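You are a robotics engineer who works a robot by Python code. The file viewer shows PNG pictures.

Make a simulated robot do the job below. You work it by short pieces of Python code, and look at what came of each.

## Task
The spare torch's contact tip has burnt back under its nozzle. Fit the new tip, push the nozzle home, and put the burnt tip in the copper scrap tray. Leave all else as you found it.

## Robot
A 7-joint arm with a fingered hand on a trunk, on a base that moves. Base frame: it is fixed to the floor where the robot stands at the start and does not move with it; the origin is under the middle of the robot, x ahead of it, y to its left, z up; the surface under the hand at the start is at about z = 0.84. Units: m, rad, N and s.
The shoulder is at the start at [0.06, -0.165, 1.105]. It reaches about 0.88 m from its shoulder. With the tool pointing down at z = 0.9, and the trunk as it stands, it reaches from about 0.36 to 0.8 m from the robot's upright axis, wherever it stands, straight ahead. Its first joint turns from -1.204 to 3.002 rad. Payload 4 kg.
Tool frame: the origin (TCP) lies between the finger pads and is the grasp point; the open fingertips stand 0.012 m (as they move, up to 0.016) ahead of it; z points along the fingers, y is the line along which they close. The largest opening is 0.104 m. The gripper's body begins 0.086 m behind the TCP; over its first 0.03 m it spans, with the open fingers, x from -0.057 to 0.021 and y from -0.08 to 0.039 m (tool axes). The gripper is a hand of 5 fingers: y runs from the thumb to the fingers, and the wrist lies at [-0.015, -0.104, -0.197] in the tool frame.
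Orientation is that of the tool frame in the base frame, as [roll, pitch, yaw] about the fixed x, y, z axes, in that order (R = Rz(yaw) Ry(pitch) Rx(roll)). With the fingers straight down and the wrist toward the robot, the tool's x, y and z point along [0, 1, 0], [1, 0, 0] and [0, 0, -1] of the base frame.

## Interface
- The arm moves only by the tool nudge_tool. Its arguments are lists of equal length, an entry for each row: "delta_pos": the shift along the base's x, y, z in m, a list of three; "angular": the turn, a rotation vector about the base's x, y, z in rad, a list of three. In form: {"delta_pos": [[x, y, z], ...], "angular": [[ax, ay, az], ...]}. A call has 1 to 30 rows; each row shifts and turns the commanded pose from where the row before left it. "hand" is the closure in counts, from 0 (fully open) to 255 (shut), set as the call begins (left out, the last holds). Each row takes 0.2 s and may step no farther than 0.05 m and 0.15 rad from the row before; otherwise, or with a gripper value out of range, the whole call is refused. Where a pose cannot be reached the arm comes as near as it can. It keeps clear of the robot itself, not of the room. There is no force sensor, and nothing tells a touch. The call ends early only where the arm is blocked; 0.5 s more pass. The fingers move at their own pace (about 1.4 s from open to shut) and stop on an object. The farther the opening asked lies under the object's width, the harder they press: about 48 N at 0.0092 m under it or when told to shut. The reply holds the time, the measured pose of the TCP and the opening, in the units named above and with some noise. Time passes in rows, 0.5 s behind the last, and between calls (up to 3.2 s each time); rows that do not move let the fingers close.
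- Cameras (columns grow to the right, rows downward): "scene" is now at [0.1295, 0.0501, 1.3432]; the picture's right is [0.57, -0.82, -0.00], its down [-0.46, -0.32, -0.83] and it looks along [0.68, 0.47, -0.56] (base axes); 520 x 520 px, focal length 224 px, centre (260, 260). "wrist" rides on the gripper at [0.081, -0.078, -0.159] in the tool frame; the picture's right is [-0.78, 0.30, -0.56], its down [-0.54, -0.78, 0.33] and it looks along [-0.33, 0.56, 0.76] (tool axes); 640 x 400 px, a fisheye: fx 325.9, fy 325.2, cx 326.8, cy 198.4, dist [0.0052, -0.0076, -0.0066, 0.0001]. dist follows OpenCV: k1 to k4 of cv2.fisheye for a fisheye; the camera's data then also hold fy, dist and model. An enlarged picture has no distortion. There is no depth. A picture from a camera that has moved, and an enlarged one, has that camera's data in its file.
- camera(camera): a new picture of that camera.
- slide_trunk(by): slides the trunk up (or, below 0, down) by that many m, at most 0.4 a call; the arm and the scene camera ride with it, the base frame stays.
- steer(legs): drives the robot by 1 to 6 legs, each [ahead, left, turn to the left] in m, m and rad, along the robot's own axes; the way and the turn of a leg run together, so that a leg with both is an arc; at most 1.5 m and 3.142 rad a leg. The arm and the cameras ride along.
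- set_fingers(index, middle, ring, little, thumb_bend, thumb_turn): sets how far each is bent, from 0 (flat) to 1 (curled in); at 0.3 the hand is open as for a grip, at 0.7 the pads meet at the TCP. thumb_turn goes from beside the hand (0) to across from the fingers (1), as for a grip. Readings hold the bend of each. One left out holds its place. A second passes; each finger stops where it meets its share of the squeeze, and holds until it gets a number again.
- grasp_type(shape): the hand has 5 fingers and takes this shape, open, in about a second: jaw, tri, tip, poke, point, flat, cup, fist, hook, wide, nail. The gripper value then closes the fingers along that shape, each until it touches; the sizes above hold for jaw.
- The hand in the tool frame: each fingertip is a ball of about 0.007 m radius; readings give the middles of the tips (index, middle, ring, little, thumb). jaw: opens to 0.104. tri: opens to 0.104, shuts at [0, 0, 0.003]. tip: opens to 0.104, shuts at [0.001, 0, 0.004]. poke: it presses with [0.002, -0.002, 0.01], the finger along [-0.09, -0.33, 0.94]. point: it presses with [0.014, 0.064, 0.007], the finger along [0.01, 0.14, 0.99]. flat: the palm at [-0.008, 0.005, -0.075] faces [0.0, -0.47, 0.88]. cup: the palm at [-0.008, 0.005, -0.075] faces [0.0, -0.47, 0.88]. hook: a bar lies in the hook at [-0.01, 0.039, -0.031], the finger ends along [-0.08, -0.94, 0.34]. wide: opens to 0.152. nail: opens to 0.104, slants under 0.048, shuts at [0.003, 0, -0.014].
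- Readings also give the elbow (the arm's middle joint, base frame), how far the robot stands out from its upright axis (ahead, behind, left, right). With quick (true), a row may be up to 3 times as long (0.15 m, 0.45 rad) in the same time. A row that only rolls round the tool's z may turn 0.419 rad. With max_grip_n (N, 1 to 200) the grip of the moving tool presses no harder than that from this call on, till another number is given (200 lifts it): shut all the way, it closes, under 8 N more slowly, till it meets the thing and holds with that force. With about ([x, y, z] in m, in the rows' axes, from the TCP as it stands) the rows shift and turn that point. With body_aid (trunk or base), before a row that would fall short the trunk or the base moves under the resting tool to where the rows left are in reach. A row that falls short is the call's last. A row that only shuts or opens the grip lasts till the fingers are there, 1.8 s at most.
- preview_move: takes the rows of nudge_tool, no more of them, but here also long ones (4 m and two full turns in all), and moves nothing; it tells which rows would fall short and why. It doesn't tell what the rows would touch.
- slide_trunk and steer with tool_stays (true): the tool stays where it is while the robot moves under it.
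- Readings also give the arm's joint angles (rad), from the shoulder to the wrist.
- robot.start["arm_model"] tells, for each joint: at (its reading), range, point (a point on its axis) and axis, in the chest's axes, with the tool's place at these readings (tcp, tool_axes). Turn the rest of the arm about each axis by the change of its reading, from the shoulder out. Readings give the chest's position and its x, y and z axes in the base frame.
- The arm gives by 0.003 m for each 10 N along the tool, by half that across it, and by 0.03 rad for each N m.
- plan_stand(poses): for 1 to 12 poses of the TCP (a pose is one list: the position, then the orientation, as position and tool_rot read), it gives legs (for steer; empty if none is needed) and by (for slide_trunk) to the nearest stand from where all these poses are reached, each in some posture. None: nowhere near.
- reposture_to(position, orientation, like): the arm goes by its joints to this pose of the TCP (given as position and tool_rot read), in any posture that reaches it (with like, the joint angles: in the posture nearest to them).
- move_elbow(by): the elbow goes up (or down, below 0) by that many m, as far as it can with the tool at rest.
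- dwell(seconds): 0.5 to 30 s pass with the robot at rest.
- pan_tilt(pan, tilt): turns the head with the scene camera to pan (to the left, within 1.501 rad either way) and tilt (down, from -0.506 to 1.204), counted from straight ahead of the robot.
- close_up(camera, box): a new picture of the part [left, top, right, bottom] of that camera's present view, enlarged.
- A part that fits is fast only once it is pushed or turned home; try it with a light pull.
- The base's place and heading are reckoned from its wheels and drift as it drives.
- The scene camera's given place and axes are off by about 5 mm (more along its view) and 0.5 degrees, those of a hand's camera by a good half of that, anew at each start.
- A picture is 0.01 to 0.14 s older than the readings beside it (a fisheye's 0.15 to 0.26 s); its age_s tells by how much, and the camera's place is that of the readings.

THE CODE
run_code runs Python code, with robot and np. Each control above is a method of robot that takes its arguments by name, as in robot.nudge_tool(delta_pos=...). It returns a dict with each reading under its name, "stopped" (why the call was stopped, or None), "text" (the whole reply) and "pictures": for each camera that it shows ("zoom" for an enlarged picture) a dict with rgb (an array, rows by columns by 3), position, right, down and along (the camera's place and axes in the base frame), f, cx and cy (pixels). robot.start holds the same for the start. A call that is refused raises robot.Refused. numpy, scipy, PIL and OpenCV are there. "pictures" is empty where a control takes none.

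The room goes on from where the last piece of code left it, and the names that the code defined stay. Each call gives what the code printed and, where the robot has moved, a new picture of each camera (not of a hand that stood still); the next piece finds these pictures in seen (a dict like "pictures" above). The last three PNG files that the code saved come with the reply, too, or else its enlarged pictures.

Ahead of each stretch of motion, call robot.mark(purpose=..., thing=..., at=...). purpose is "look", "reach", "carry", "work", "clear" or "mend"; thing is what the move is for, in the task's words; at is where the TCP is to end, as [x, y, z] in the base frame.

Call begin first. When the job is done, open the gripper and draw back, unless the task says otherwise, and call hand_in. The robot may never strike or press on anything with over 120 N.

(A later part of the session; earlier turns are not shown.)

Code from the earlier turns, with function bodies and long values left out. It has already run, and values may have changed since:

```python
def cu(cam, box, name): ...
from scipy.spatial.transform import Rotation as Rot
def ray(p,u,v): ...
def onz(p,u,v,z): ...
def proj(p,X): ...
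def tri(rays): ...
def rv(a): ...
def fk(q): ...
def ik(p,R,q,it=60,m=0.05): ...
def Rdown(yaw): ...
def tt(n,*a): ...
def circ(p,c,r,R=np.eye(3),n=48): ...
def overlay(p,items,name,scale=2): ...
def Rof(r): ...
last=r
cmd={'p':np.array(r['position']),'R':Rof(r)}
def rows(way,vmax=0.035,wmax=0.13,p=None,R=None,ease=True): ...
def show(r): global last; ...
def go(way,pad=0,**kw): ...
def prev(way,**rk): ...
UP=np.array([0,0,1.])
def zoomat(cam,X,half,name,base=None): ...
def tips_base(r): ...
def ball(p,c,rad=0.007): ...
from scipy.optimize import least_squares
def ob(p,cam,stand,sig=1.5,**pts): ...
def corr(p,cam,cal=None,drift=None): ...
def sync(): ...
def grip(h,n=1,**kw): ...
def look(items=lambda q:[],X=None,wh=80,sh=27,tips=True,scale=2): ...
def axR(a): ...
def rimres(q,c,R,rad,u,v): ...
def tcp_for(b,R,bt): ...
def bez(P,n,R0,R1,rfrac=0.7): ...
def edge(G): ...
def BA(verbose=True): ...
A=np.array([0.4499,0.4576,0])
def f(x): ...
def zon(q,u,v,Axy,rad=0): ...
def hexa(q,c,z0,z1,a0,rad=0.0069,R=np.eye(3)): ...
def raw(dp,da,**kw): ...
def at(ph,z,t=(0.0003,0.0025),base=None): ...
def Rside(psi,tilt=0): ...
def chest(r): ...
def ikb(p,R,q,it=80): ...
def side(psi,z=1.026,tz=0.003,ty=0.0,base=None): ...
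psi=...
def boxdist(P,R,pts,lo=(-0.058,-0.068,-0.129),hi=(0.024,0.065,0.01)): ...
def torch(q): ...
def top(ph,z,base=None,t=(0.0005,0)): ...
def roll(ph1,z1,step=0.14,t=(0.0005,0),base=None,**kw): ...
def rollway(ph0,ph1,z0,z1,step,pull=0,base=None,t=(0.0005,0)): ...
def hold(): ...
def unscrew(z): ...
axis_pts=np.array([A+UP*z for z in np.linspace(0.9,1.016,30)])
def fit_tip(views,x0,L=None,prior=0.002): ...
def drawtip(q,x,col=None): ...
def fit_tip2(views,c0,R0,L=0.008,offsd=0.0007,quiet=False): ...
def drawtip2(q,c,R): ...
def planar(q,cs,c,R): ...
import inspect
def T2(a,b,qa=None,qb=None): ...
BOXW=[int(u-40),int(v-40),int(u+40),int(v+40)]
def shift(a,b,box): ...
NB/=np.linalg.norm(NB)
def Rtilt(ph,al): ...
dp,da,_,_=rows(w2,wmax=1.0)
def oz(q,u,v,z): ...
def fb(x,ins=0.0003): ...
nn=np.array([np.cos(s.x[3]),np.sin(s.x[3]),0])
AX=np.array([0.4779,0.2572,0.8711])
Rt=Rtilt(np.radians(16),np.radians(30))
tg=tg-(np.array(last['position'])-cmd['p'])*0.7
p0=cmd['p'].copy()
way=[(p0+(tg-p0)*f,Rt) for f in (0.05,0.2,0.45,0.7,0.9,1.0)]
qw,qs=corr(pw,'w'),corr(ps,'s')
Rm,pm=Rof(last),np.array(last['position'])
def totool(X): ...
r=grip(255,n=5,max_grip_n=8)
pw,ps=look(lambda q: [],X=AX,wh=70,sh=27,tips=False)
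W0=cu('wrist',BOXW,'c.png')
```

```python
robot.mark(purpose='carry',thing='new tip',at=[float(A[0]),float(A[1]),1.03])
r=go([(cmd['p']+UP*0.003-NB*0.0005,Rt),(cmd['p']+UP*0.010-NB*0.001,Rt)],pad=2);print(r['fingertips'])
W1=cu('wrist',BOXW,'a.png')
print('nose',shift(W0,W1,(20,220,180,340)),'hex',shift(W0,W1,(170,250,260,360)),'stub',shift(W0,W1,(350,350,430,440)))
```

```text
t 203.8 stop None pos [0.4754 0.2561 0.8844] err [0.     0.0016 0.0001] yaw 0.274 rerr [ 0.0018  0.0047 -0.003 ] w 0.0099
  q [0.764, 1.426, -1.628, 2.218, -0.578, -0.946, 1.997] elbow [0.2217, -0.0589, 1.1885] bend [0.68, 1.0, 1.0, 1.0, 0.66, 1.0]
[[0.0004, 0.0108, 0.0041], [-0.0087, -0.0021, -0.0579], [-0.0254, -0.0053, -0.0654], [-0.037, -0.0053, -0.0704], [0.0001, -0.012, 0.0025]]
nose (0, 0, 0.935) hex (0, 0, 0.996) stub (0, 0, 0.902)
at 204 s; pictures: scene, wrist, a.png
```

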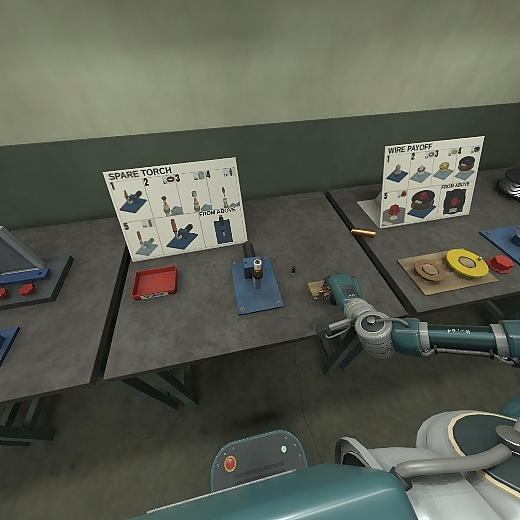

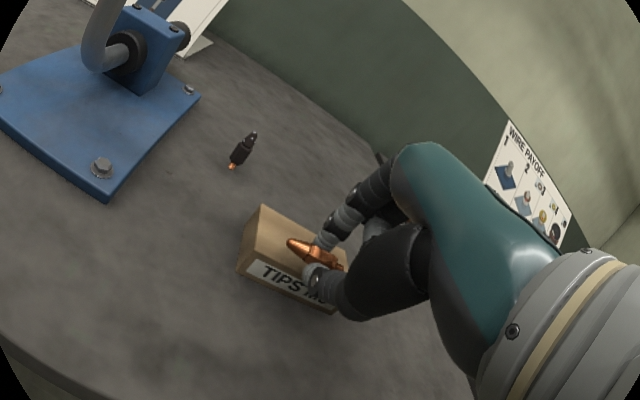

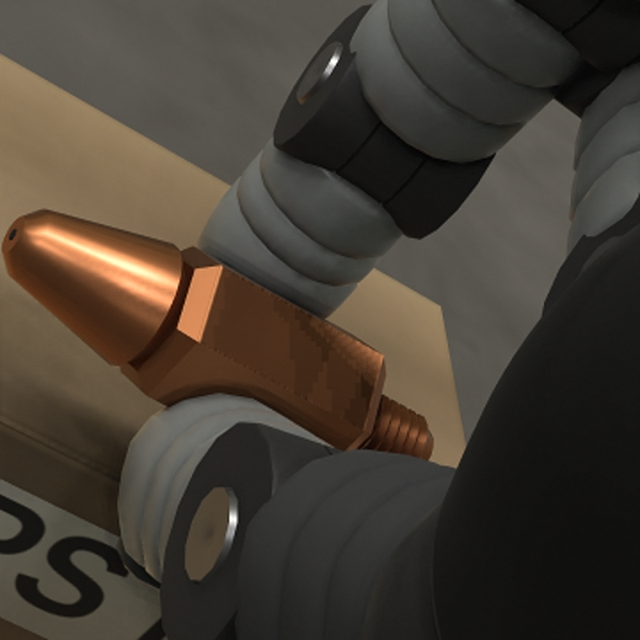

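```python
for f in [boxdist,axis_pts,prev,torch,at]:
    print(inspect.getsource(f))
psi=np.radians(155);Rs=Rside(psi)
print('turn',np.linalg.norm(Rot.from_matrix(Rs@cmd['R'].T).as_rotvec()))
BORE=A+UP*1.0165
hov=BORE-Rs@np.array([-0.027,0.024,0.018]);print(hov)
p0=cmd['p'].copy()
way=bez([p0,p0+UP*0.10,hov+np.array([0.01,-0.11,0.01]),hov],18,cmd['R'],Rs,0.85)
HP=np.array([[x,y,z] for x in (-0.058,0.024) for y in (-0.068,0.045) for z in (-0.129,-0.02)]+[[0.081,-0.078,-0.159],[-0.015,-0.104,-0.197],[0,0,0.012]])
for P,R,_ in way:
    W=P+HP@R.T
    print(np.round(P,3),'minz %.3f'%W[:,2].min(),'dist to torch axis %.3f'%np.linalg.norm((W-A)[:,:2],axis=1).min())
dp,da,_,_=rows(way,wmax=0.148);print(len(dp))
print(robot.preview_move(delta_pos=dp,angular=da)['text'])
```

```text
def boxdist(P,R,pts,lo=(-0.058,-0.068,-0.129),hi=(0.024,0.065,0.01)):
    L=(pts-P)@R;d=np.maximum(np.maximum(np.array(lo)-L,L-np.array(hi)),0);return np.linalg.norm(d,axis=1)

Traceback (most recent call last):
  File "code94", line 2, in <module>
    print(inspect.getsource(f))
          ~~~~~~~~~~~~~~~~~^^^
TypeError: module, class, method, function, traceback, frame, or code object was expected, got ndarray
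at 204 s; pictures: none, as the robot has not moved
```

```python
print(axis_pts[[0,-1]])
psi=np.radians(155);Rs=Rside(psi)
print('turn',np.linalg.norm(Rot.from_matrix(Rs@cmd['R'].T).as_rotvec()))
BORE=A+UP*1.0165
hov=BORE-Rs@np.array([-0.027,0.024,0.018]);print(hov)
p0=cmd['p'].copy()
way=bez([p0,p0+UP*0.10,hov+np.array([0.01,-0.11,0.01]),hov],18,cmd['R'],Rs,0.85)
HP=np.array([[x,y,z] for x in (-0.058,0.024) for y in (-0.068,0.045) for z in (-0.129,-0.02)]+[[0.081,-0.078,-0.159],[-0.015,-0.104,-0.197],[0,0,0.012]])
for P,R,_ in way:
    W=P+HP@R.T
    print(np.round(P,3),'minz %.3f'%W[:,2].min(),'box to torch axis %.3f'%boxdist(P,R,np.array([A+UP*z for z in np.arange(0.86,1.017,0.004)]),hi=(0.024,0.065,-0.02)).min())
dp,da,_,_=rows(way,wmax=0.148);print(len(dp))
print(robot.preview_move(delta_pos=dp,angular=da)['text'])
```

```text
[[0.4499 0.4576 0.9   ]
 [0.4499 0.4576 1.016 ]]
turn 1.9873327963789147
[0.4561 0.4282 1.0435]
[0.475 0.255 0.894] minz 0.877 box to torch axis 0.179
[0.475 0.256 0.906] minz 0.888 box to torch axis 0.179
[0.475 0.257 0.919] minz 0.900 box to torch axis 0.178
[0.475 0.26  0.933] minz 0.913 box to torch axis 0.176
[0.474 0.265 0.949] minz 0.926 box to torch axis 0.172
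[0.473 0.271 0.964] minz 0.938 box to torch axis 0.166
[0.472 0.279 0.979] minz 0.950 box to torch axis 0.157
[0.471 0.289 0.992] minz 0.961 box to torch axis 0.148
[0.469 0.3   1.005] minz 0.970 box to torch axis 0.138
[0.468 0.313 1.016] minz 0.978 box to torch axis 0.127
[0.466 0.328 1.025] minz 0.983 box to torch axis 0.116
[0.465 0.343 1.033] minz 0.985 box to torch axis 0.104
[0.463 0.359 1.038] minz 0.986 box to torch axis 0.090
[0.461 0.375 1.042] minz 0.986 box to torch axis 0.074
[0.46  0.391 1.044] minz 0.986 box to torch axis 0.059
[0.458 0.405 1.044] minz 0.986 box to torch axis 0.050
[0.457 0.418 1.044] minz 0.986 box to torch axis 0.043
[0.456 0.428 1.043] minz 0.985 box to torch axis 0.038
18
would fall short: row 14, 15, 16 (row 14: joint 1, 2 at its end (1 is at the shoulder); short by 0.012 m and 0.087 rad; another posture of the arm reaches the last pose; with body_aid the robot looks for a place from which the rows are in reach)
fingertips at the last pose, as now bent (base frame): [[0.457, 0.44, 1.044], [0.508, 0.403, 1.035], [0.514, 0.397, 1.018], [0.518, 0.395, 1.006], [0.449, 0.419, 1.043]]
at 204 s; pictures: scene, wrist
```

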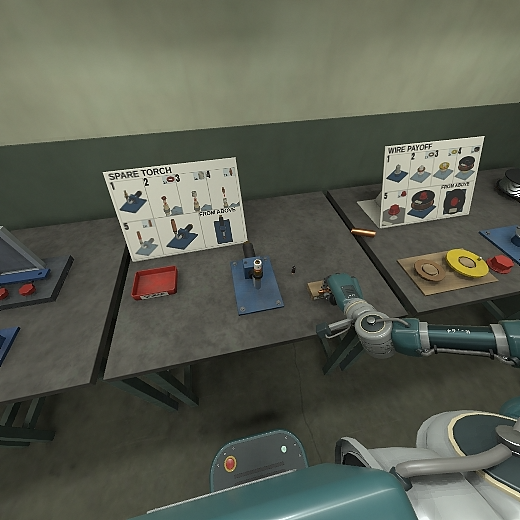

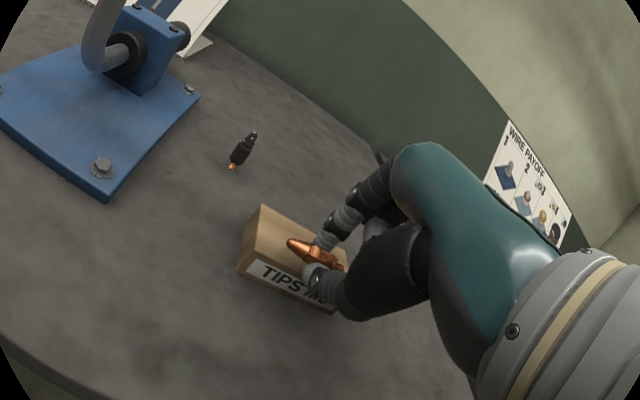

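```python
for psd,rf in ((155,1.0),(150,1.0),(145,1.0),(140,0.95)):
    psi=np.radians(psd);Rs=Rside(psi)
    hov=BORE-Rs@np.array([-0.027,0.024,0.018])
    way=bez([p0,p0+UP*0.10,hov+np.array([0.01,-0.11,0.01]),hov],16,cmd['R'],Rs,rf)
    w2=way+[side(psi,1.042)+(0.1,),side(psi,1.028)+(0.1,)]+[side(np.radians(a),1.028)+(0.1,) for a in np.linspace(psd,25,7)[1:]]
    print(psd,end=' ');prev(w2,wmax=0.5)
```

```text
155 24 every row is in reach
fingertips at the last pose, as now bent (base frame): [[0.455, 0.45, 1.028], [0.394, 0.434, 1.02], [0.385, 0.434, 1.003], [0.382, 0.432, 0.991], [0.444, 0.469, 1.028]]
150 24 would fall short: row 15, 16, 17, 18, 19, 20, 21, 22, 23, 24 (row 15: joint 1, 2 at its end (1 is at the shoulder); short by 0.009 m and 0.07 rad; another posture of the arm reaches the last pose; with body_aid the robot looks for a place from which the rows are in reach)
fingertips at the last pose, as now bent (base frame): [[0.455, 0.45, 1.028], [0.394, 0.434, 1.02], [0.385, 0.433, 1.003], [0.382, 0.432, 0.991], [0.444, 0.469, 1.028]]
145 24 would fall short: row 15, 16, 17, 18, 19, 20, 21, 22, 23, 24 (row 15: joint 1, 2 at its end (1 is at the shoulder); short by 0.004 m and 0.035 rad; another posture of the arm reaches the last pose; with body_aid the robot looks for a place from which the rows are in reach)
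fingertips at the last pose, as now bent (base frame): [[0.455, 0.45, 1.028], [0.394, 0.434, 1.02], [0.385, 0.434, 1.003], [0.382, 0.432, 0.991], [0.444, 0.469, 1.027]]
140 24 every row is in reach
fingertips at the last pose, as now bent (base frame): [[0.455, 0.45, 1.028], [0.394, 0.434, 1.02], [0.385, 0.434, 1.003], [0.381, 0.432, 0.991], [0.444, 0.469, 1.028]]
at 204 s; pictures: scene, wrist
```

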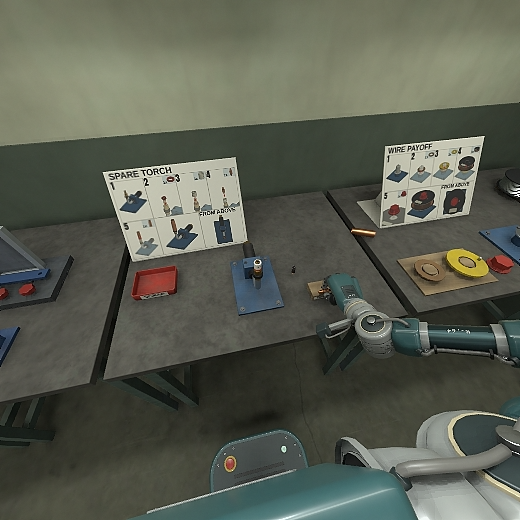

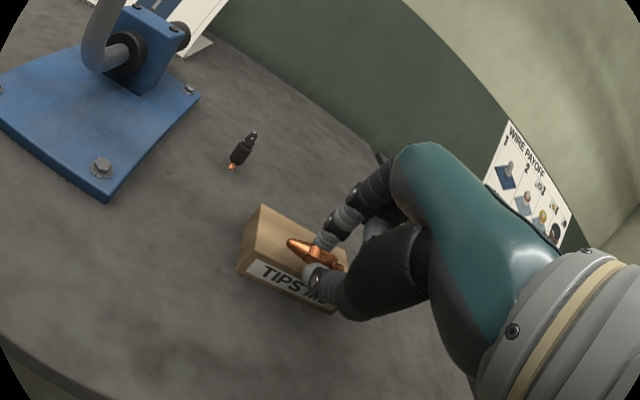

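```python
am=robot.start['arm_model']
AX=np.array(am['axis']);AX/=np.linalg.norm(AX,axis=1)[:,None];q0=np.array(am['at'])
CR=np.array(last['chest axes']).T;Cp=np.array(last['chest position'])
qq=np.array(last['joint angles']);pp,RR,_,_=fk(qq);print(CR@pp+Cp,last['position'])
def trace(way,q=None,step=1):
    q=np.array(last['joint angles']) if q is None else q
    for i,w in enumerate(way):
        q,ok=ikb(w[0],w[1],q)
        if i%step==0 or i==len(way)-1 or not ok: print(i,np.round(q,2),ok,'elbow',np.round(CR@fk(q)[2][3]+Cp,2))
    return q
psi=np.radians(155);Rs=Rside(psi);hov=BORE-Rs@np.array([-0.027,0.024,0.018])
way=bez([p0,p0+UP*0.10,hov+np.array([0.01,-0.11,0.01]),hov],16,cmd['R'],Rs,1.0)
qh=trace(way,step=2)
trace([side(np.radians(a),1.028) for a in np.linspace(155,25,14)],qh,2);
```

```text
[0.4726 0.2562 0.8864] [0.4754, 0.2561, 0.8844]
0 [ 0.8   1.5  -1.6   2.2  -0.5  -0.73  2.02] True elbow [ 0.21 -0.07  1.21]
2 [ 0.88  1.6  -1.51  2.16 -0.16 -0.32  1.87] True elbow [ 0.19 -0.08  1.23]
4 [ 0.54  1.63 -1.03  2.06  1.67 -0.16  0.23] True elbow [ 0.19 -0.08  1.24]
6 [ 0.67  1.56 -1.02  1.94  2.31 -0.47 -0.26] True elbow [ 0.2  -0.08  1.23]
8 [ 0.72  1.43 -0.95  1.8   2.42 -0.76 -0.24] True elbow [ 0.22 -0.06  1.2 ]
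10 [ 0.73  1.25 -0.88  1.66  2.47 -0.99 -0.17] True elbow [ 0.26 -0.03  1.16]
12 [ 0.73  1.04 -0.81  1.5   2.49 -1.2  -0.11] True elbow [0.29 0.01 1.11]
14 [ 0.72  0.83 -0.74  1.31  2.5  -1.4  -0.05] True elbow [0.31 0.06 1.07]
15 [ 0.72  0.72 -0.7   1.21  2.51 -1.5  -0.03] True elbow [0.31 0.09 1.05]
0 [ 0.71  0.66 -0.71  1.19  2.46 -1.47 -0.04] True elbow [0.31 0.11 1.04]
2 [ 0.43  0.78 -0.52  1.52  2.42 -1.05  0.03] True elbow [0.26 0.06 1.02]
4 [ 0.16  0.85 -0.38  1.82  2.35 -0.59  0.07] True elbow [0.2  0.02 1.01]
6 [ 0.    0.92 -0.42  2.06  2.24 -0.04  0.15] True elbow [ 0.17 -0.01  1.02]
8 [ 0.09  0.97 -0.72  2.23  2.28  0.6   0.04] True elbow [ 0.19 -0.01  1.04]
10 [ 0.08  0.73 -0.8   2.28  2.23  1.05 -0.19] True elbow [0.17 0.04 0.98]
12 [ 0.09  0.43 -0.84  2.2   2.01  1.38 -0.35] True elbow [0.15 0.13 0.92]
13 [ 0.1   0.28 -0.84  2.11  1.88  1.5  -0.39] True elbow [0.13 0.18 0.91]
at 204 s; pictures: none, as the robot has not moved
```

```python
def jway(ctrl,n,qa,qb,Ra,Rb,bulge=None):
    pos=bez(ctrl,n,Ra,Rb,1.0);out=[]
    Ea=Rot.from_matrix(Ra@(CR@fk(qa)[1]).T).as_rotvec();Eb=Rot.from_matrix(Rb@(CR@fk(qb)[1]).T).as_rotvec()
    ts=np.linspace(0,1,201);Rs_=[]
    for t in ts:
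        q=qa+(qb-qa)*t
        if bulge is not None: q=q+np.array(bulge)*4*t*(1-t)
        Rs_.append(rv(Ea*(1-t)+Eb*t)@CR@fk(q)[1])
    L=np.r_[0,np.cumsum([np.linalg.norm(Rot.from_matrix(Rs_[i+1]@Rs_[i].T).as_rotvec()) for i in range(200)])]
    print('turn length',L[-1])
    for i in range(1,n+1):
        k=int(np.argmin(np.abs(L-L[-1]*i/n)));out.append((pos[i-1][0],Rs_[k] if i<n else Rb,0.05))
    return out
ctrl=[p0,p0+UP*0.10,hov+np.array([0.01,-0.11,0.01]),hov]
for b in (0,0.4,0.6):
    way=jway(ctrl,20,qq,qh,cmd['R'],Rs,[0,0,0,0,0,b,0])
    trace(way,step=4)
    w2=way+[side(psi,1.042)+(0.1,),side(psi,1.028)+(0.1,)]+[side(np.radians(a),1.028)+(0.1,) for a in np.linspace(155,25,7)[1:]]
    prev(w2,wmax=0.5)
```

```text
turn length 2.9655846875866723
0 [ 0.82  1.39 -1.6   2.27 -0.31 -1.08  1.79] True elbow [ 0.23 -0.06  1.18]
4 [ 1.13  1.22 -1.4   2.2   0.7  -1.49  1.34] True elbow [ 0.29 -0.02  1.18]
8 [ 1.28  1.14 -1.28  1.83  1.46 -1.55  0.96] True elbow [0.31 0.   1.2 ]
12 [ 1.21  1.06 -1.18  1.53  1.98 -1.52  0.6 ] True elbow [0.32 0.02 1.18]
16 [ 0.95  0.92 -0.97  1.33  2.36 -1.47  0.23] True elbow [0.33 0.05 1.12]
19 [ 0.71  0.72 -0.68  1.21  2.49 -1.51 -0.02] True elbow [0.31 0.1  1.05]
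28 every row is in reach
fingertips at the last pose, as now bent (base frame): [[0.455, 0.45, 1.028], [0.394, 0.434, 1.019], [0.385, 0.433, 1.002], [0.381, 0.432, 0.99], [0.444, 0.469, 1.027]]
turn length 2.394390957352246
0 [ 0.84  1.45 -1.59  2.25 -0.29 -0.9   1.8 ] True elbow [ 0.22 -0.06  1.2 ]
4 [ 1.12  1.46 -1.45  2.2   0.82 -0.92  1.2 ] True elbow [ 0.23 -0.06  1.21]
8 [ 1.24  1.39 -1.35  1.94  1.63 -1.03  0.79] True elbow [ 0.25 -0.05  1.22]
12 [ 1.17  1.25 -1.27  1.66  2.19 -1.14  0.43] True elbow [ 0.28 -0.02  1.19]
16 [ 0.92  1.01 -1.03  1.42  2.5  -1.29  0.13] True elbow [0.31 0.03 1.13]
19 [ 0.74  0.74 -0.75  1.21  2.54 -1.49 -0.05] True elbow [0.31 0.09 1.06]
28 every row is in reach
fingertips at the last pose, as now bent (base frame): [[0.455, 0.45, 1.028], [0.394, 0.434, 1.019], [0.385, 0.433, 1.002], [0.381, 0.432, 0.99], [0.444, 0.469, 1.027]]
turn length 2.2670620460997197
0 [ 0.83  1.47 -1.6   2.23 -0.34 -0.83  1.84] True elbow [ 0.22 -0.07  1.2 ]
4 [ 1.07  1.55 -1.47  2.17  0.84 -0.61  1.12] True elbow [ 0.2  -0.08  1.23]
8 [ 1.17  1.49 -1.37  1.98  1.71 -0.77  0.69] True elbow [ 0.22 -0.07  1.22]
12 [ 1.13  1.32 -1.29  1.72  2.27 -0.98  0.36] True elbow [ 0.26 -0.04  1.2 ]
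16 [ 0.89  1.03 -1.03  1.44  2.55 -1.23  0.09] True elbow [0.3  0.02 1.13]
19 [ 0.74  0.74 -0.76  1.21  2.55 -1.48 -0.05] True elbow [0.31 0.09 1.06]
28 every row is in reach
fingertips at the last pose, as now bent (base frame): [[0.455, 0.45, 1.028], [0.394, 0.434, 1.019], [0.385, 0.433, 1.002], [0.381, 0.432, 0.99], [0.444, 0.469, 1.027]]
at 204 s; pictures: scene, wrist
```

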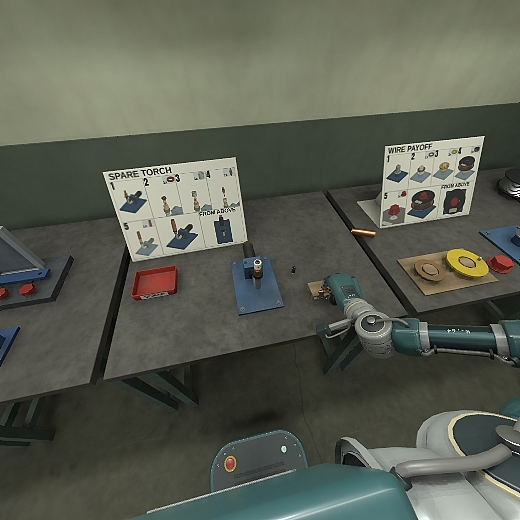

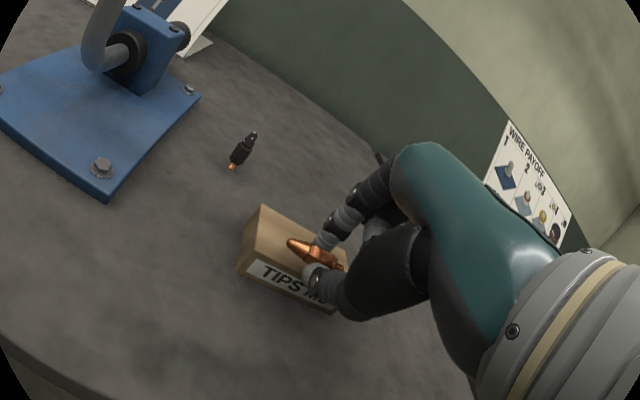

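```python
way=jway(ctrl,19,qq,qh,cmd['R'],Rs,[0,0,0,0,0,0.45,0])
print('clear',np.round([boxdist(P,R,axis_pts,hi=(0.024,0.065,-0.02)).min() for P,R,_ in way],3))
dp,da,_,_=rows(way,wmax=0.149);print(len(dp));t=robot.preview_move(delta_pos=dp,angular=da)['text'];print(t[:60])
assert t.startswith('every')
robot.mark(purpose='carry',thing='new tip',at=[float(x) for x in side(psi,1.029)[0]])
r=go(way,pad=2,wmax=0.149);print(r['fingertips'])
W2=cu('wrist',BOXW,'c.png');print('hex',shift(W0,W2,(170,250,260,360)))
pw,ps=look(lambda q: [],X=(hov+BORE)/2,wh=60,sh=27,tips=False)
```

```text
turn length 2.3505061152035958
clear [0.178 0.178 0.178 0.177 0.175 0.172 0.167 0.16  0.152 0.141 0.128 0.114
 0.1   0.088 0.077 0.066 0.055 0.046 0.038]
19
every row is in reach
fingertips at the last pose, as now be
t 208.4 stop None pos [0.4545 0.4286 1.042 ] err [-0.0016  0.0004 -0.0015] yaw 1.137 rerr [-0.0028 -0.0002  0.0023] w 0.0094
  q [0.827, 0.815, -0.953, 1.244, 2.688, -1.421, -0.127] elbow [0.3203, 0.0775, 1.0814] bend [0.68, 1.0, 1.0, 1.0, 0.66, 1.0]
[[0.0004, 0.0108, 0.0041], [-0.0087, -0.0021, -0.0579], [-0.0249, -0.0043, -0.0647], [-0.037, -0.0053, -0.0704], [0.0001, -0.0119, 0.0025]]
hex (2, 223, 0.607)
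at 208 s; pictures: scene, wrist, c.png, a.png, b.png
```

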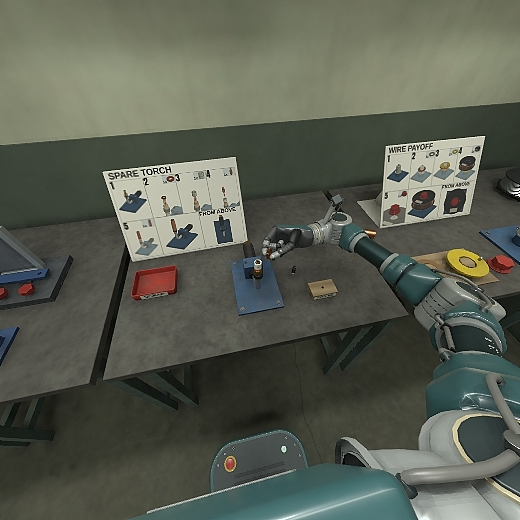

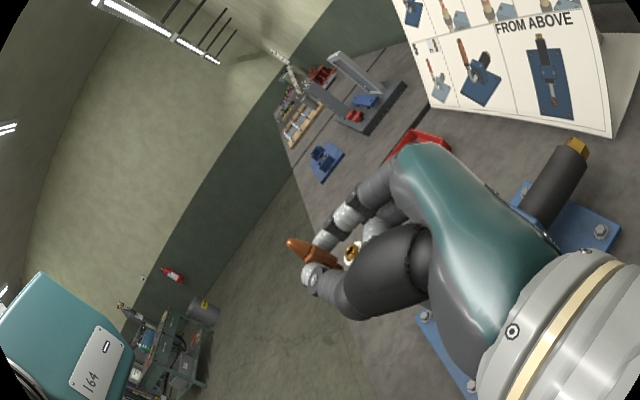

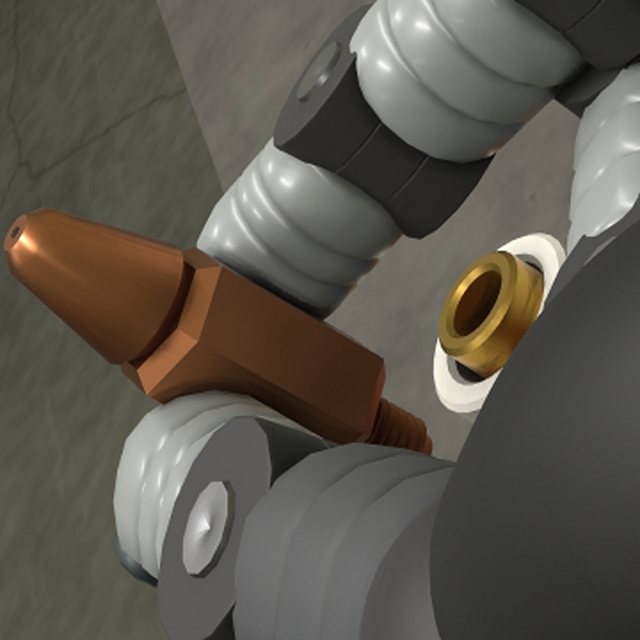

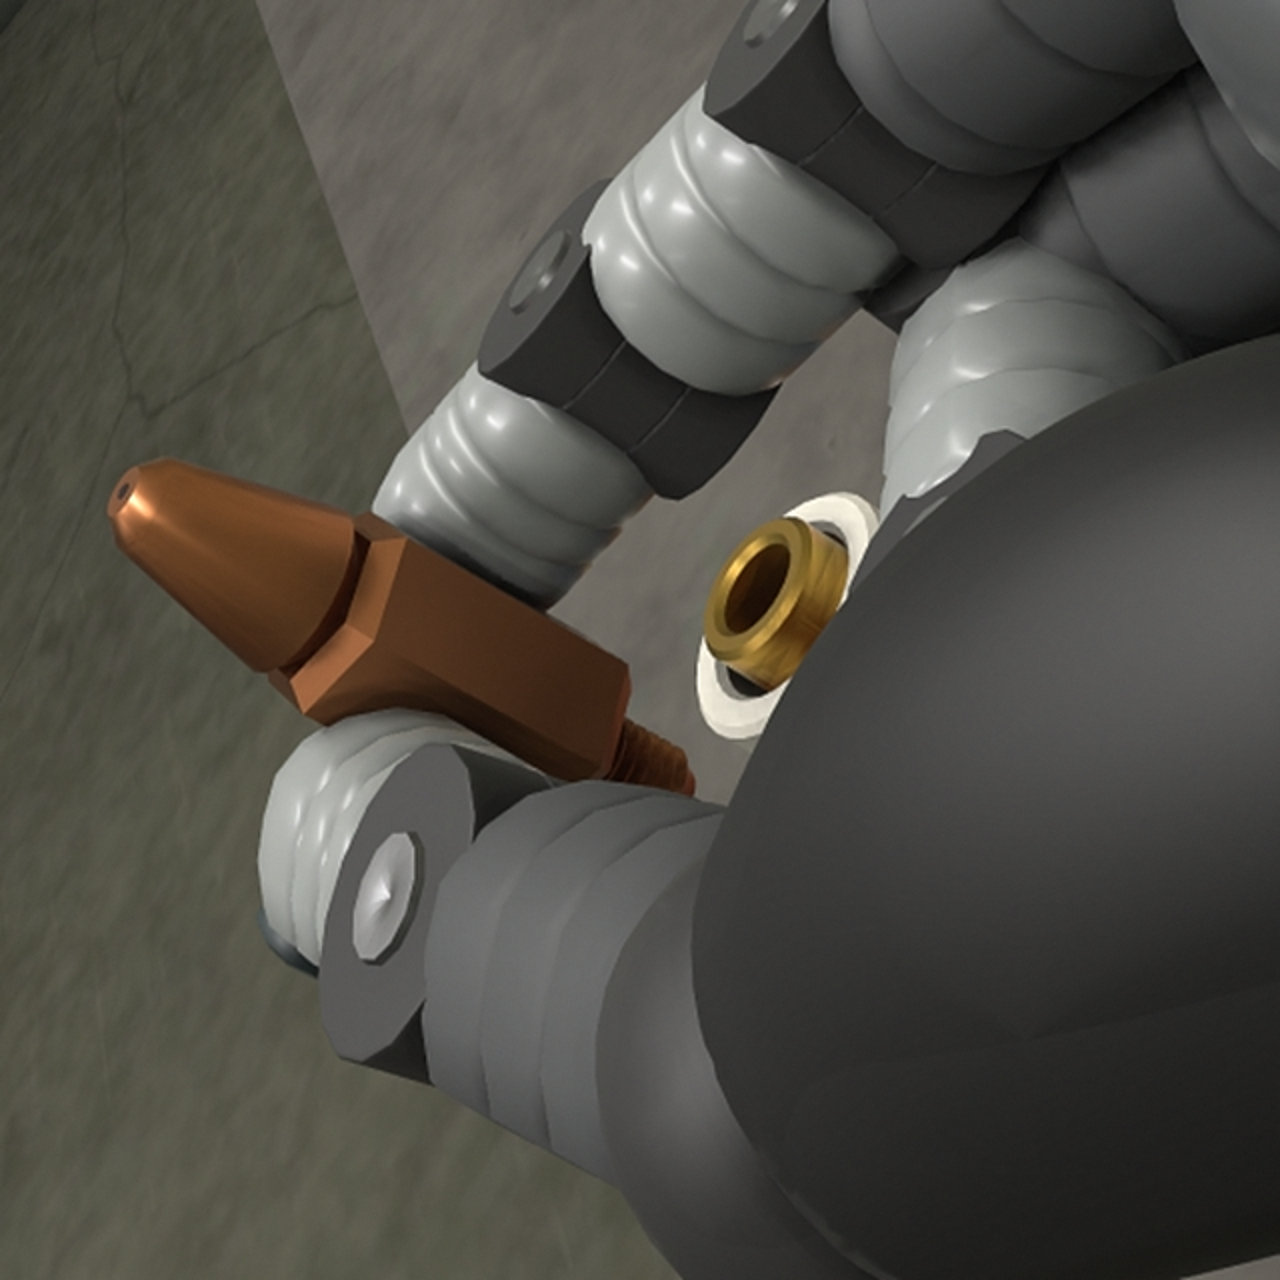

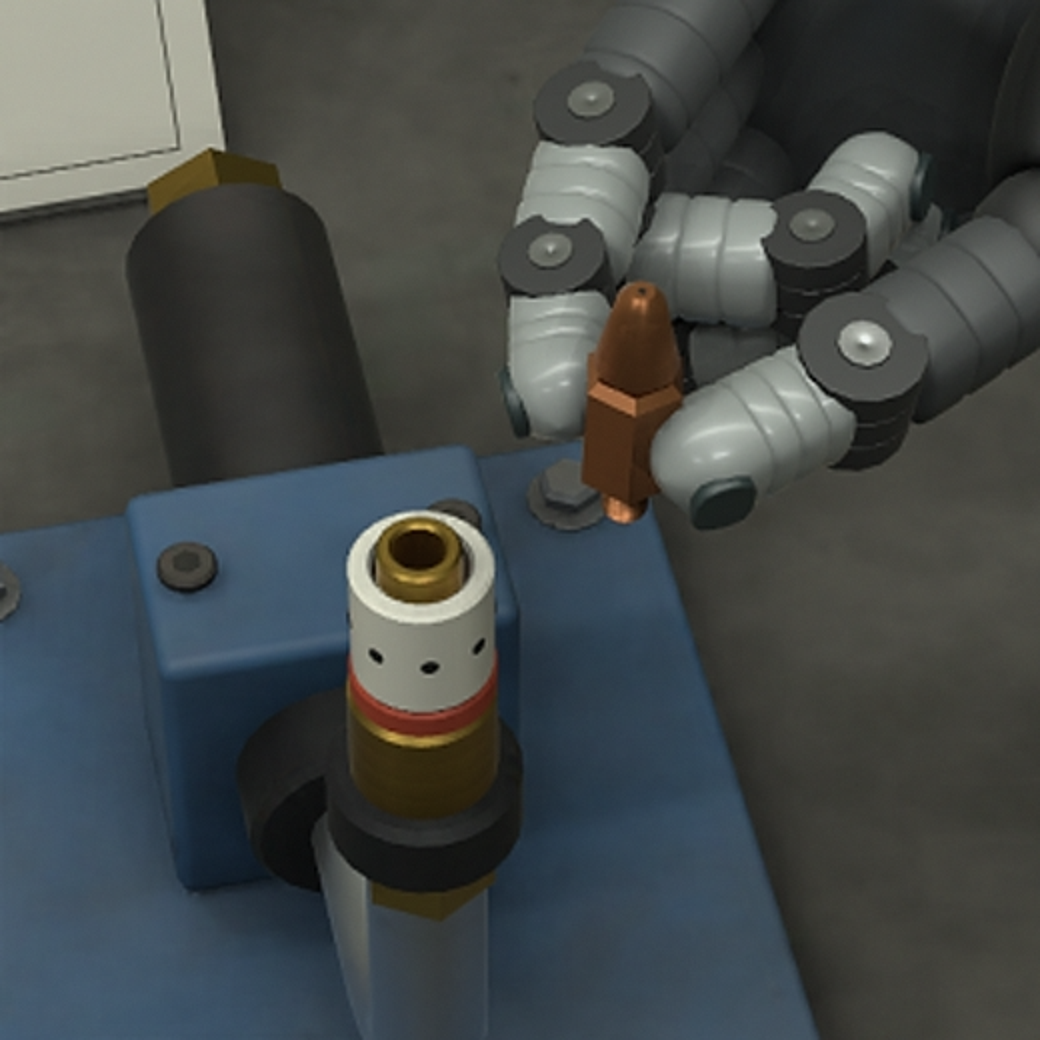

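```python
qw,qs=corr(pw,'w'),corr(ps,'s');Rm,pm=Rof(last),np.array(last['position'])
Bm,e=T2((756,588),(418,546));print('bore',Bm,e)
Nm,e=T2((124,490),(642,291));print('nose',Nm,e,totool(Nm))
R00=np.c_[Rm[:,1],Rm[:,2],Rm[:,0]]
cw=[(5,1,408,539),(5,0,628,664),(4,1,372,638),(4,0,597,776),(3,1,303,712)]
cs=[(2,1,633,417),(2,0,625,503),(1,1,588,400),(1,0,582,482)]
def fj(x):
    R=rv(x[3:6])@R00;o=[];L=x[12];HN=x[13]
    for i,(q,cc,nose,bore,w) in enumerate(((qw,cw,(124,490),(756,588),1.0),(qs,cs,(642,291),(418,546),1.0))):
        off=x[9:12]*i;c_=x[:3]+off
        for k,tp,u,v in cc:
            a=k*np.pi/3;o+=list(w*(proj(q,c_+R@np.array([x[14]*np.cos(a),x[14]*np.sin(a),L*tp]))-np.array([u,v])/2))
        o+=list(2*w*(proj(q,c_+R[:,2]*HN)-np.array(nose)/2))
        o+=list(2*w*(proj(q,x[6:9]+off)-np.array(bore)/2))
    return o+list(x[9:12]/0.001)+[(x[12]-0.017)/0.0003,(x[14]-0.00693)/0.0001]
s=least_squares(fj,np.r_[Nm-UP*0.033,0,0,0,Bm,0,0,0,0.017,0.033,0.00693],x_scale=[.001]*3+[.03]*3+[.001]*9)
x=s.x;Rtip=rv(x[3:6])@R00;ctip=x[:3];Bm=x[6:9]
print('res',np.round(s.fun,1));print('c',ctip,'axis',Rtip[:,2],'tool axis',Rm.T@Rtip[:,2],'c tool',totool(ctip),'bore',Bm,'off',x[9:12],x[12:])
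print('sd',np.sqrt(np.diag(np.linalg.inv(s.jac.T@s.jac)))[:9])
print('roll',np.degrees(np.arctan2((Rm.T@Rtip[:,0])[2],(Rm.T@Rtip[:,0])[1])))
for q,nm,off in ((qw,'a.png',0*x[9:12]),(qs,'b.png',x[9:12])):
    overlay(q,drawtip2(q,ctip+off,Rtip)+[circ(q,Bm+off,0.0036),circ(q,Bm+off-UP*0.0045,0.0098)],nm,2)
```

```text
bore [0.4498 0.4573 1.0158] [np.float64(1.5524525282434742e-05), np.float64(1.5524525282522163e-05)]
nose [0.4513 0.4292 1.0667] [np.float64(9.037695345171797e-05), np.float64(9.037695345177427e-05)] [ 0.0247 -0.0009  0.0031]
res [-0.4 -0.4 -0.3  1.6  0.5  1.8  0.8 -2.9 -0.7  1.3  0.1 -0.4 -0.  -0.4
  0.6 -0.1  1.1  1.  -0.6 -2.8 -0.5  0.4 -0.8  0.2  0.5  0.6 -0.  -0.1
 -0.2 -0.5 -0.6]
c [0.4515 0.4302 1.0344] axis [-0.0038 -0.0273  0.9996] tool axis [ 0.9995 -0.0288 -0.0093] c tool [-0.0076  0.0002  0.0035] bore [0.4498 0.4574 1.0158] off [-0.     -0.0001 -0.0002] [0.0169 0.0323 0.0069]
sd [0.0005 0.0006 0.0004 0.0057 0.0063 0.0142 0.0005 0.0007 0.0004]
roll 0.8048620425578276
at 208 s; pictures: a.png, b.png
```

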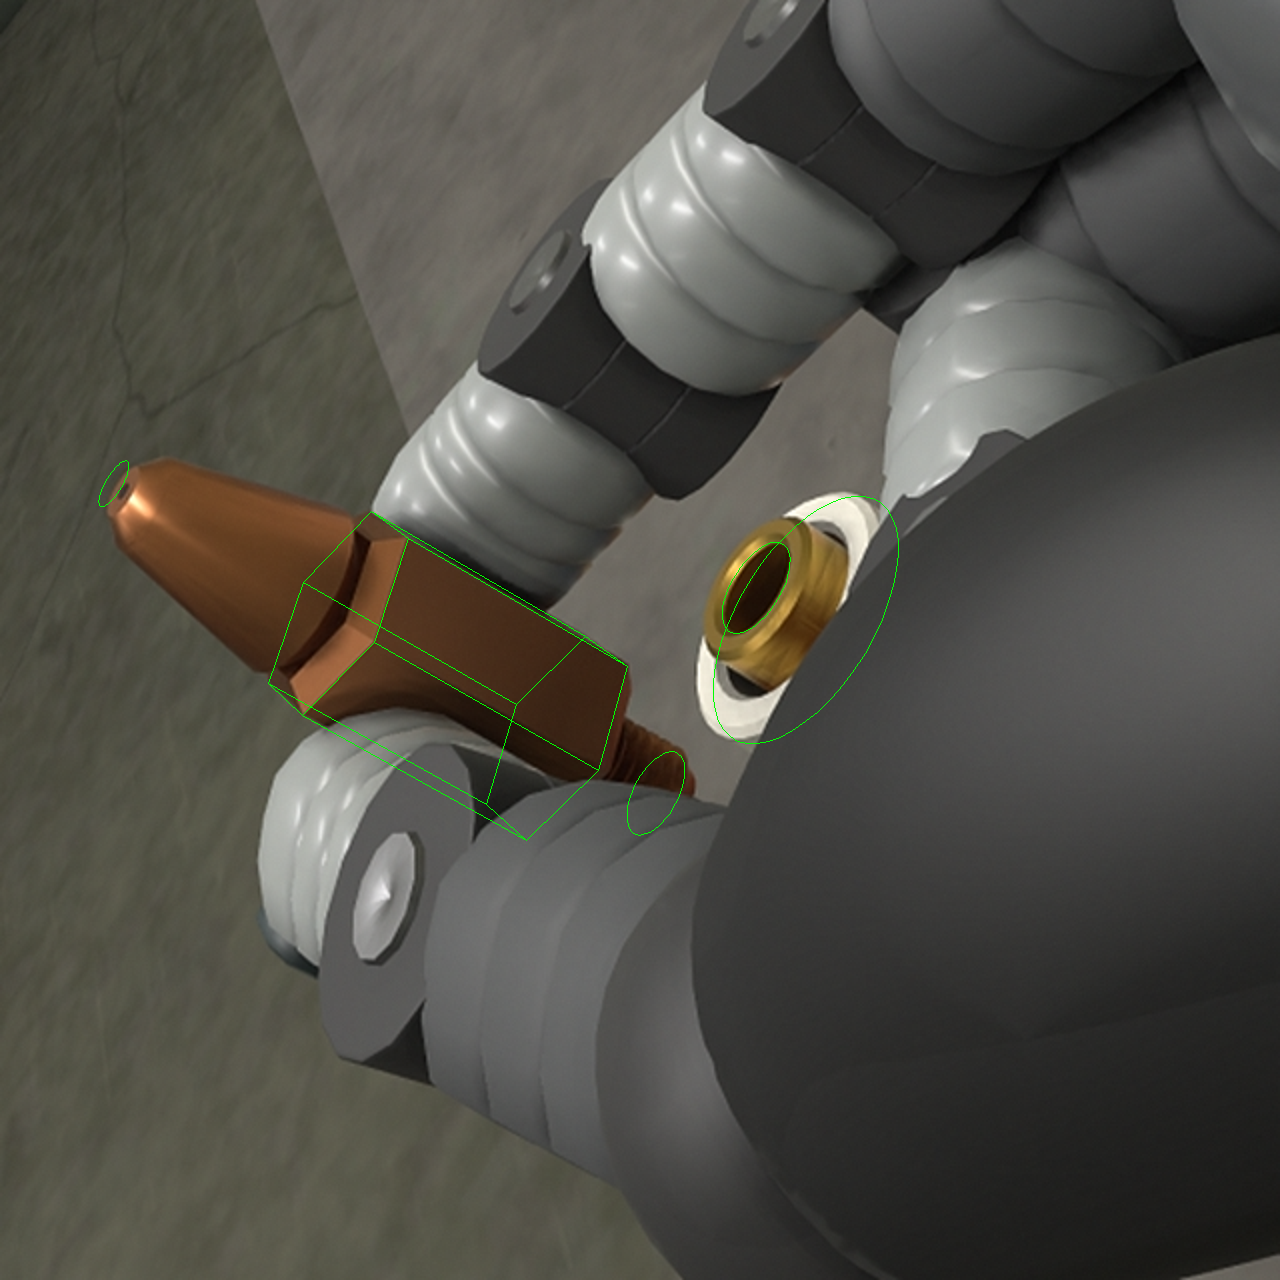

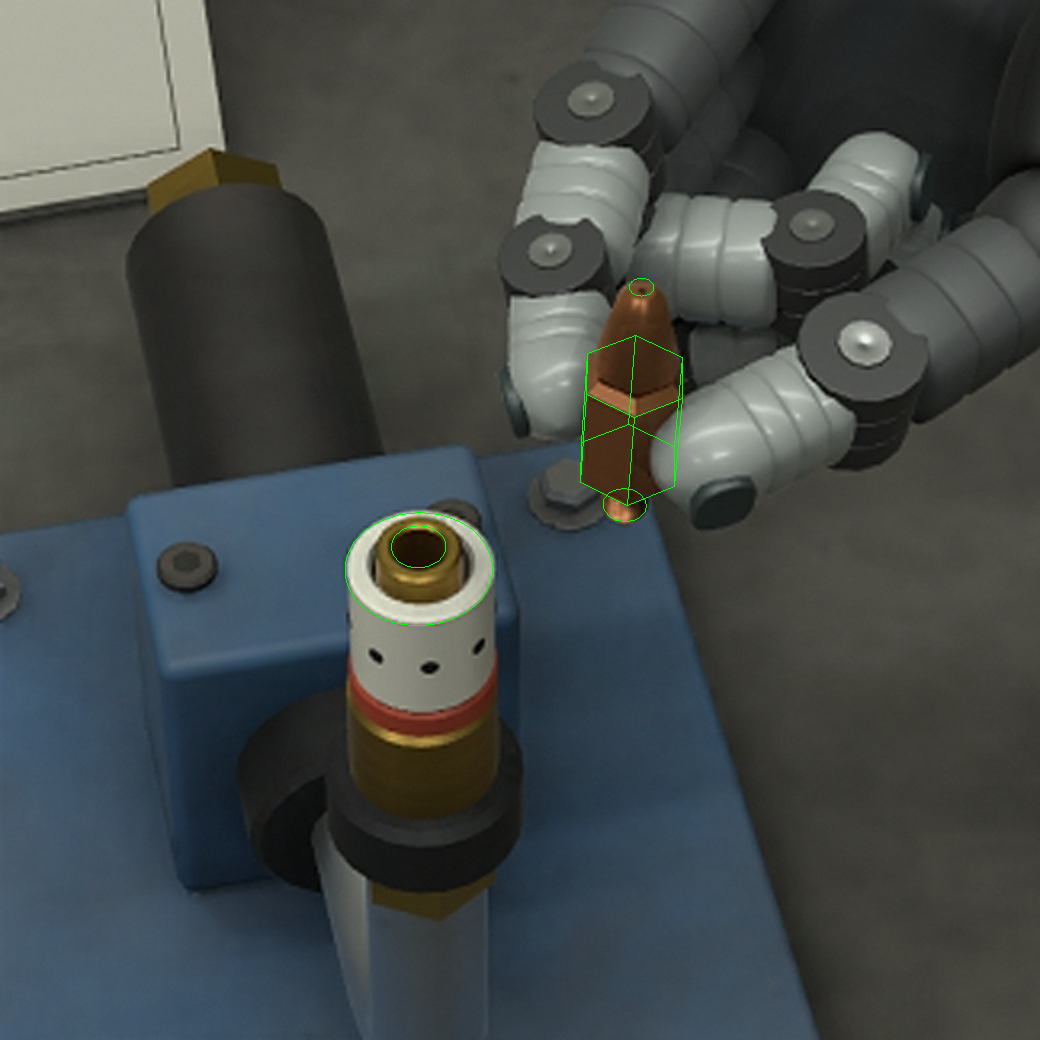

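```python
St=totool(ctip-Rtip[:,2]*0.0087);at_=Rm.T@Rtip[:,2]
Bc=Bm-(pm-cmd['p'])
aw=cmd['R']@at_;Rcor=rv(np.cross(aw,UP))@cmd['R'];psi0=psi
print(St,Bc,Rcor@at_)
def tp(ps_,h):
    R=rv(UP*(ps_-psi0))@Rcor
    return (Bc+UP*h-R@St,R)
g=tp(psi0,0.0025);print(g[0]-cmd['p'])
p0=cmd['p'].copy();d=g[0]-p0
way=[(p0+d*np.array([0.35,0.35,0.1]),Rcor),(p0+d*np.array([0.8,0.8,0.5]),Rcor),(g[0],Rcor)]
robot.mark(purpose='carry',thing='new tip',at=[float(x) for x in tp(psi0,-0.004)[0]])
r=go(way,pad=2)
pw1,ps1=pw,ps
pw,ps=look(lambda q: [],X=Bm+UP*0.008,wh=60,sh=20,tips=False)
```

```text
[-0.0163  0.0005  0.0035] [0.4514 0.457  1.0173] [-0. -0.  1.]
[-0.0016  0.0274 -0.0074]
t 209.5 stop None pos [0.4542 0.4568 1.0339] err [-0.0003  0.0012 -0.0022] yaw 1.136 rerr [0.0018 0.0019 0.0013] w 0.0094
  q [0.784, 0.728, -0.846, 1.232, 2.559, -1.41, -0.047] elbow [0.3237, 0.1005, 1.0563] bend [0.68, 1.0, 1.0, 1.0, 0.66, 1.0]
at 210 s; pictures: scene, wrist, a.png, b.png
```

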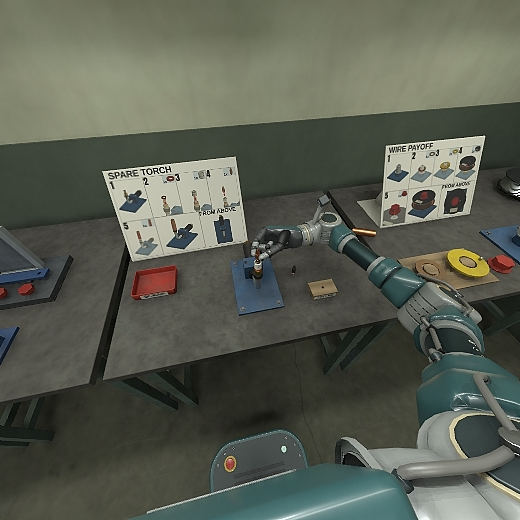

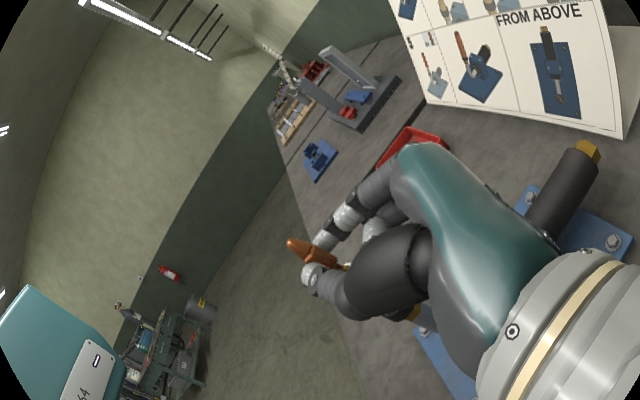

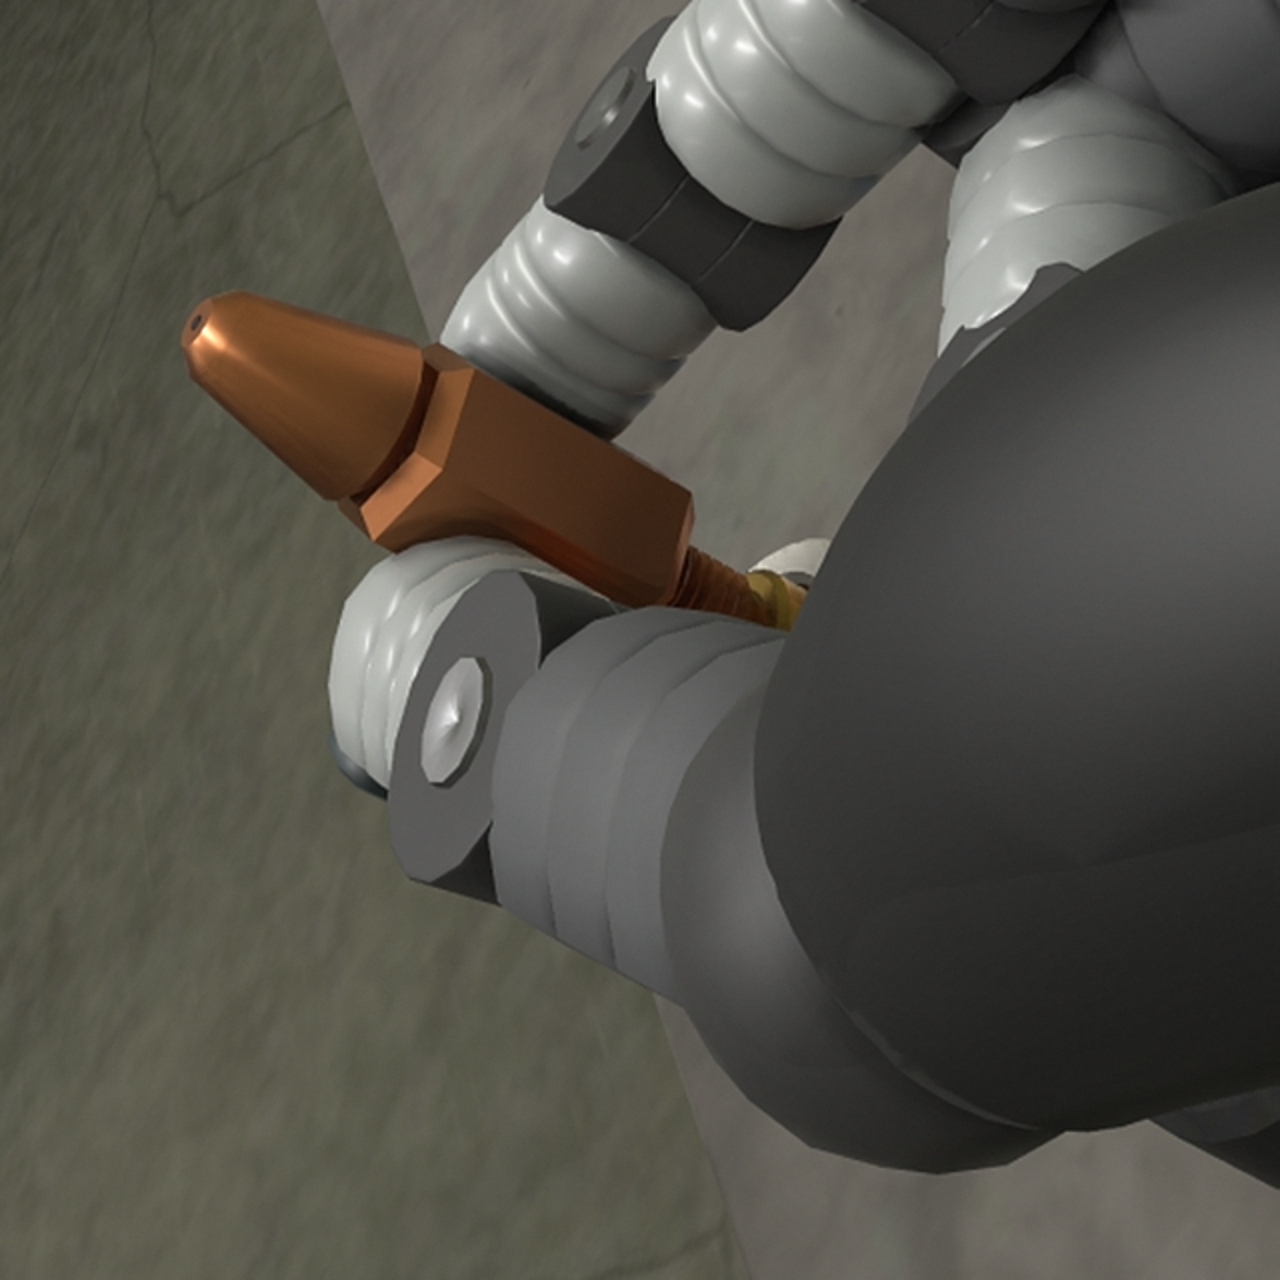

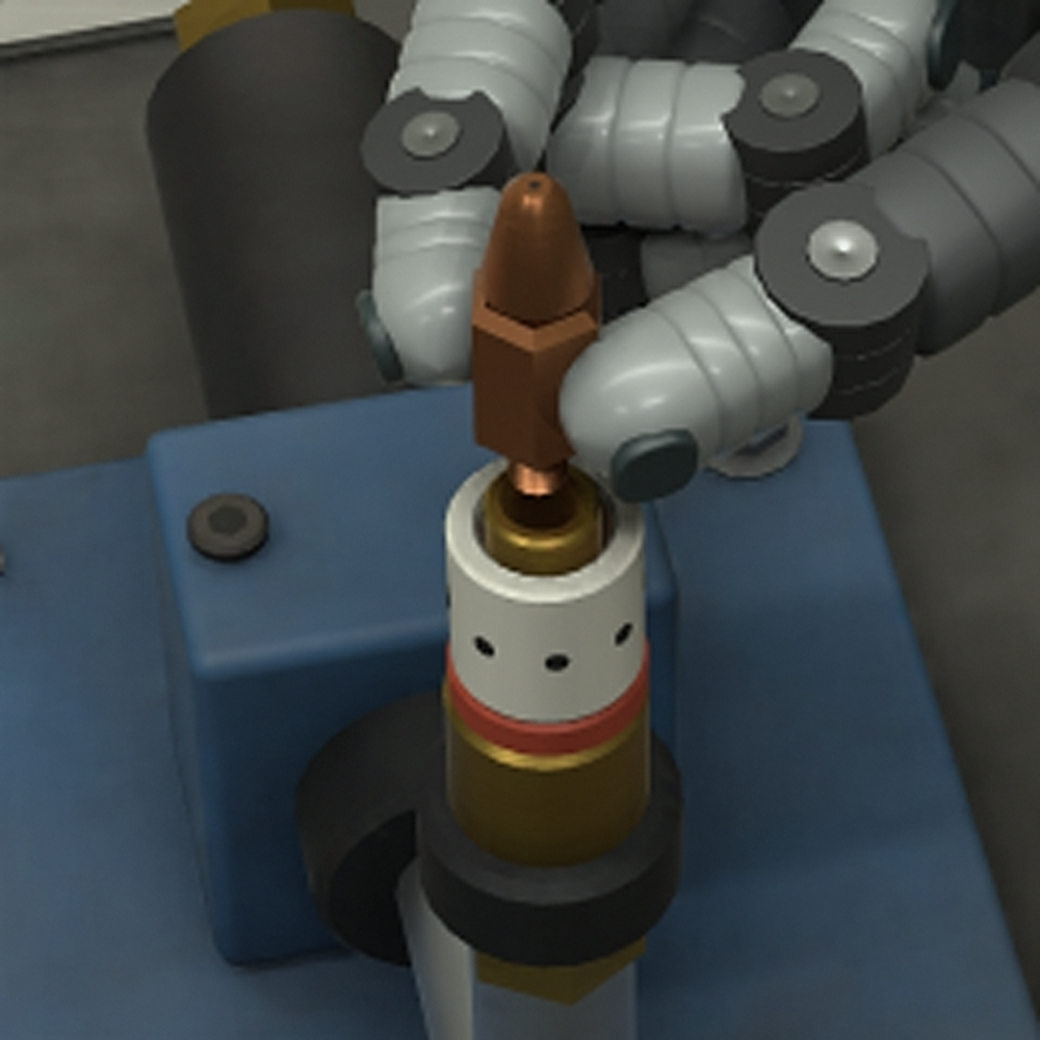

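```python
qw1,qs1,Rm1,pm1=qw,qs,Rm,pm
ct=totool(ctip);Rtt=Rm.T@Rtip
qw,qs=corr(pw,'w'),corr(ps,'s');Rm,pm=Rof(last),np.array(last['position'])
cN=pm+Rm@ct;RN=Rm@Rtt
print('stub pred',pm+Rm@St,'bore',Bm)
zw=zoomat('wrist',Bm+UP*0.002,27,'a.png');zs=zoomat('scene',Bm+UP*0.006,10,'b.png')
for p_,k,nm in ((zw,'w','a.png'),(zs,'s','b.png')):
    q=corr(p_,k)
    overlay(q,hexa(q,cN,0,0.0169,0,0.00693,RN)+[circ(q,cN-RN[:,2]*0.0087,0.0024,RN),circ(q,Bm,0.0036),circ(q,Bm-UP*0.0008,0.0057)],nm,2)
z1=corr(pw1,'w');overlay(z1,[circ(z1,Bm,0.0036),circ(z1,Bm-UP*0.0008,0.0057)],'c.png',2)
```

```text
stub pred [0.4511 0.4582 1.0176] bore [0.4498 0.4574 1.0158]
at 210 s; pictures: a.png, b.png, c.png
```

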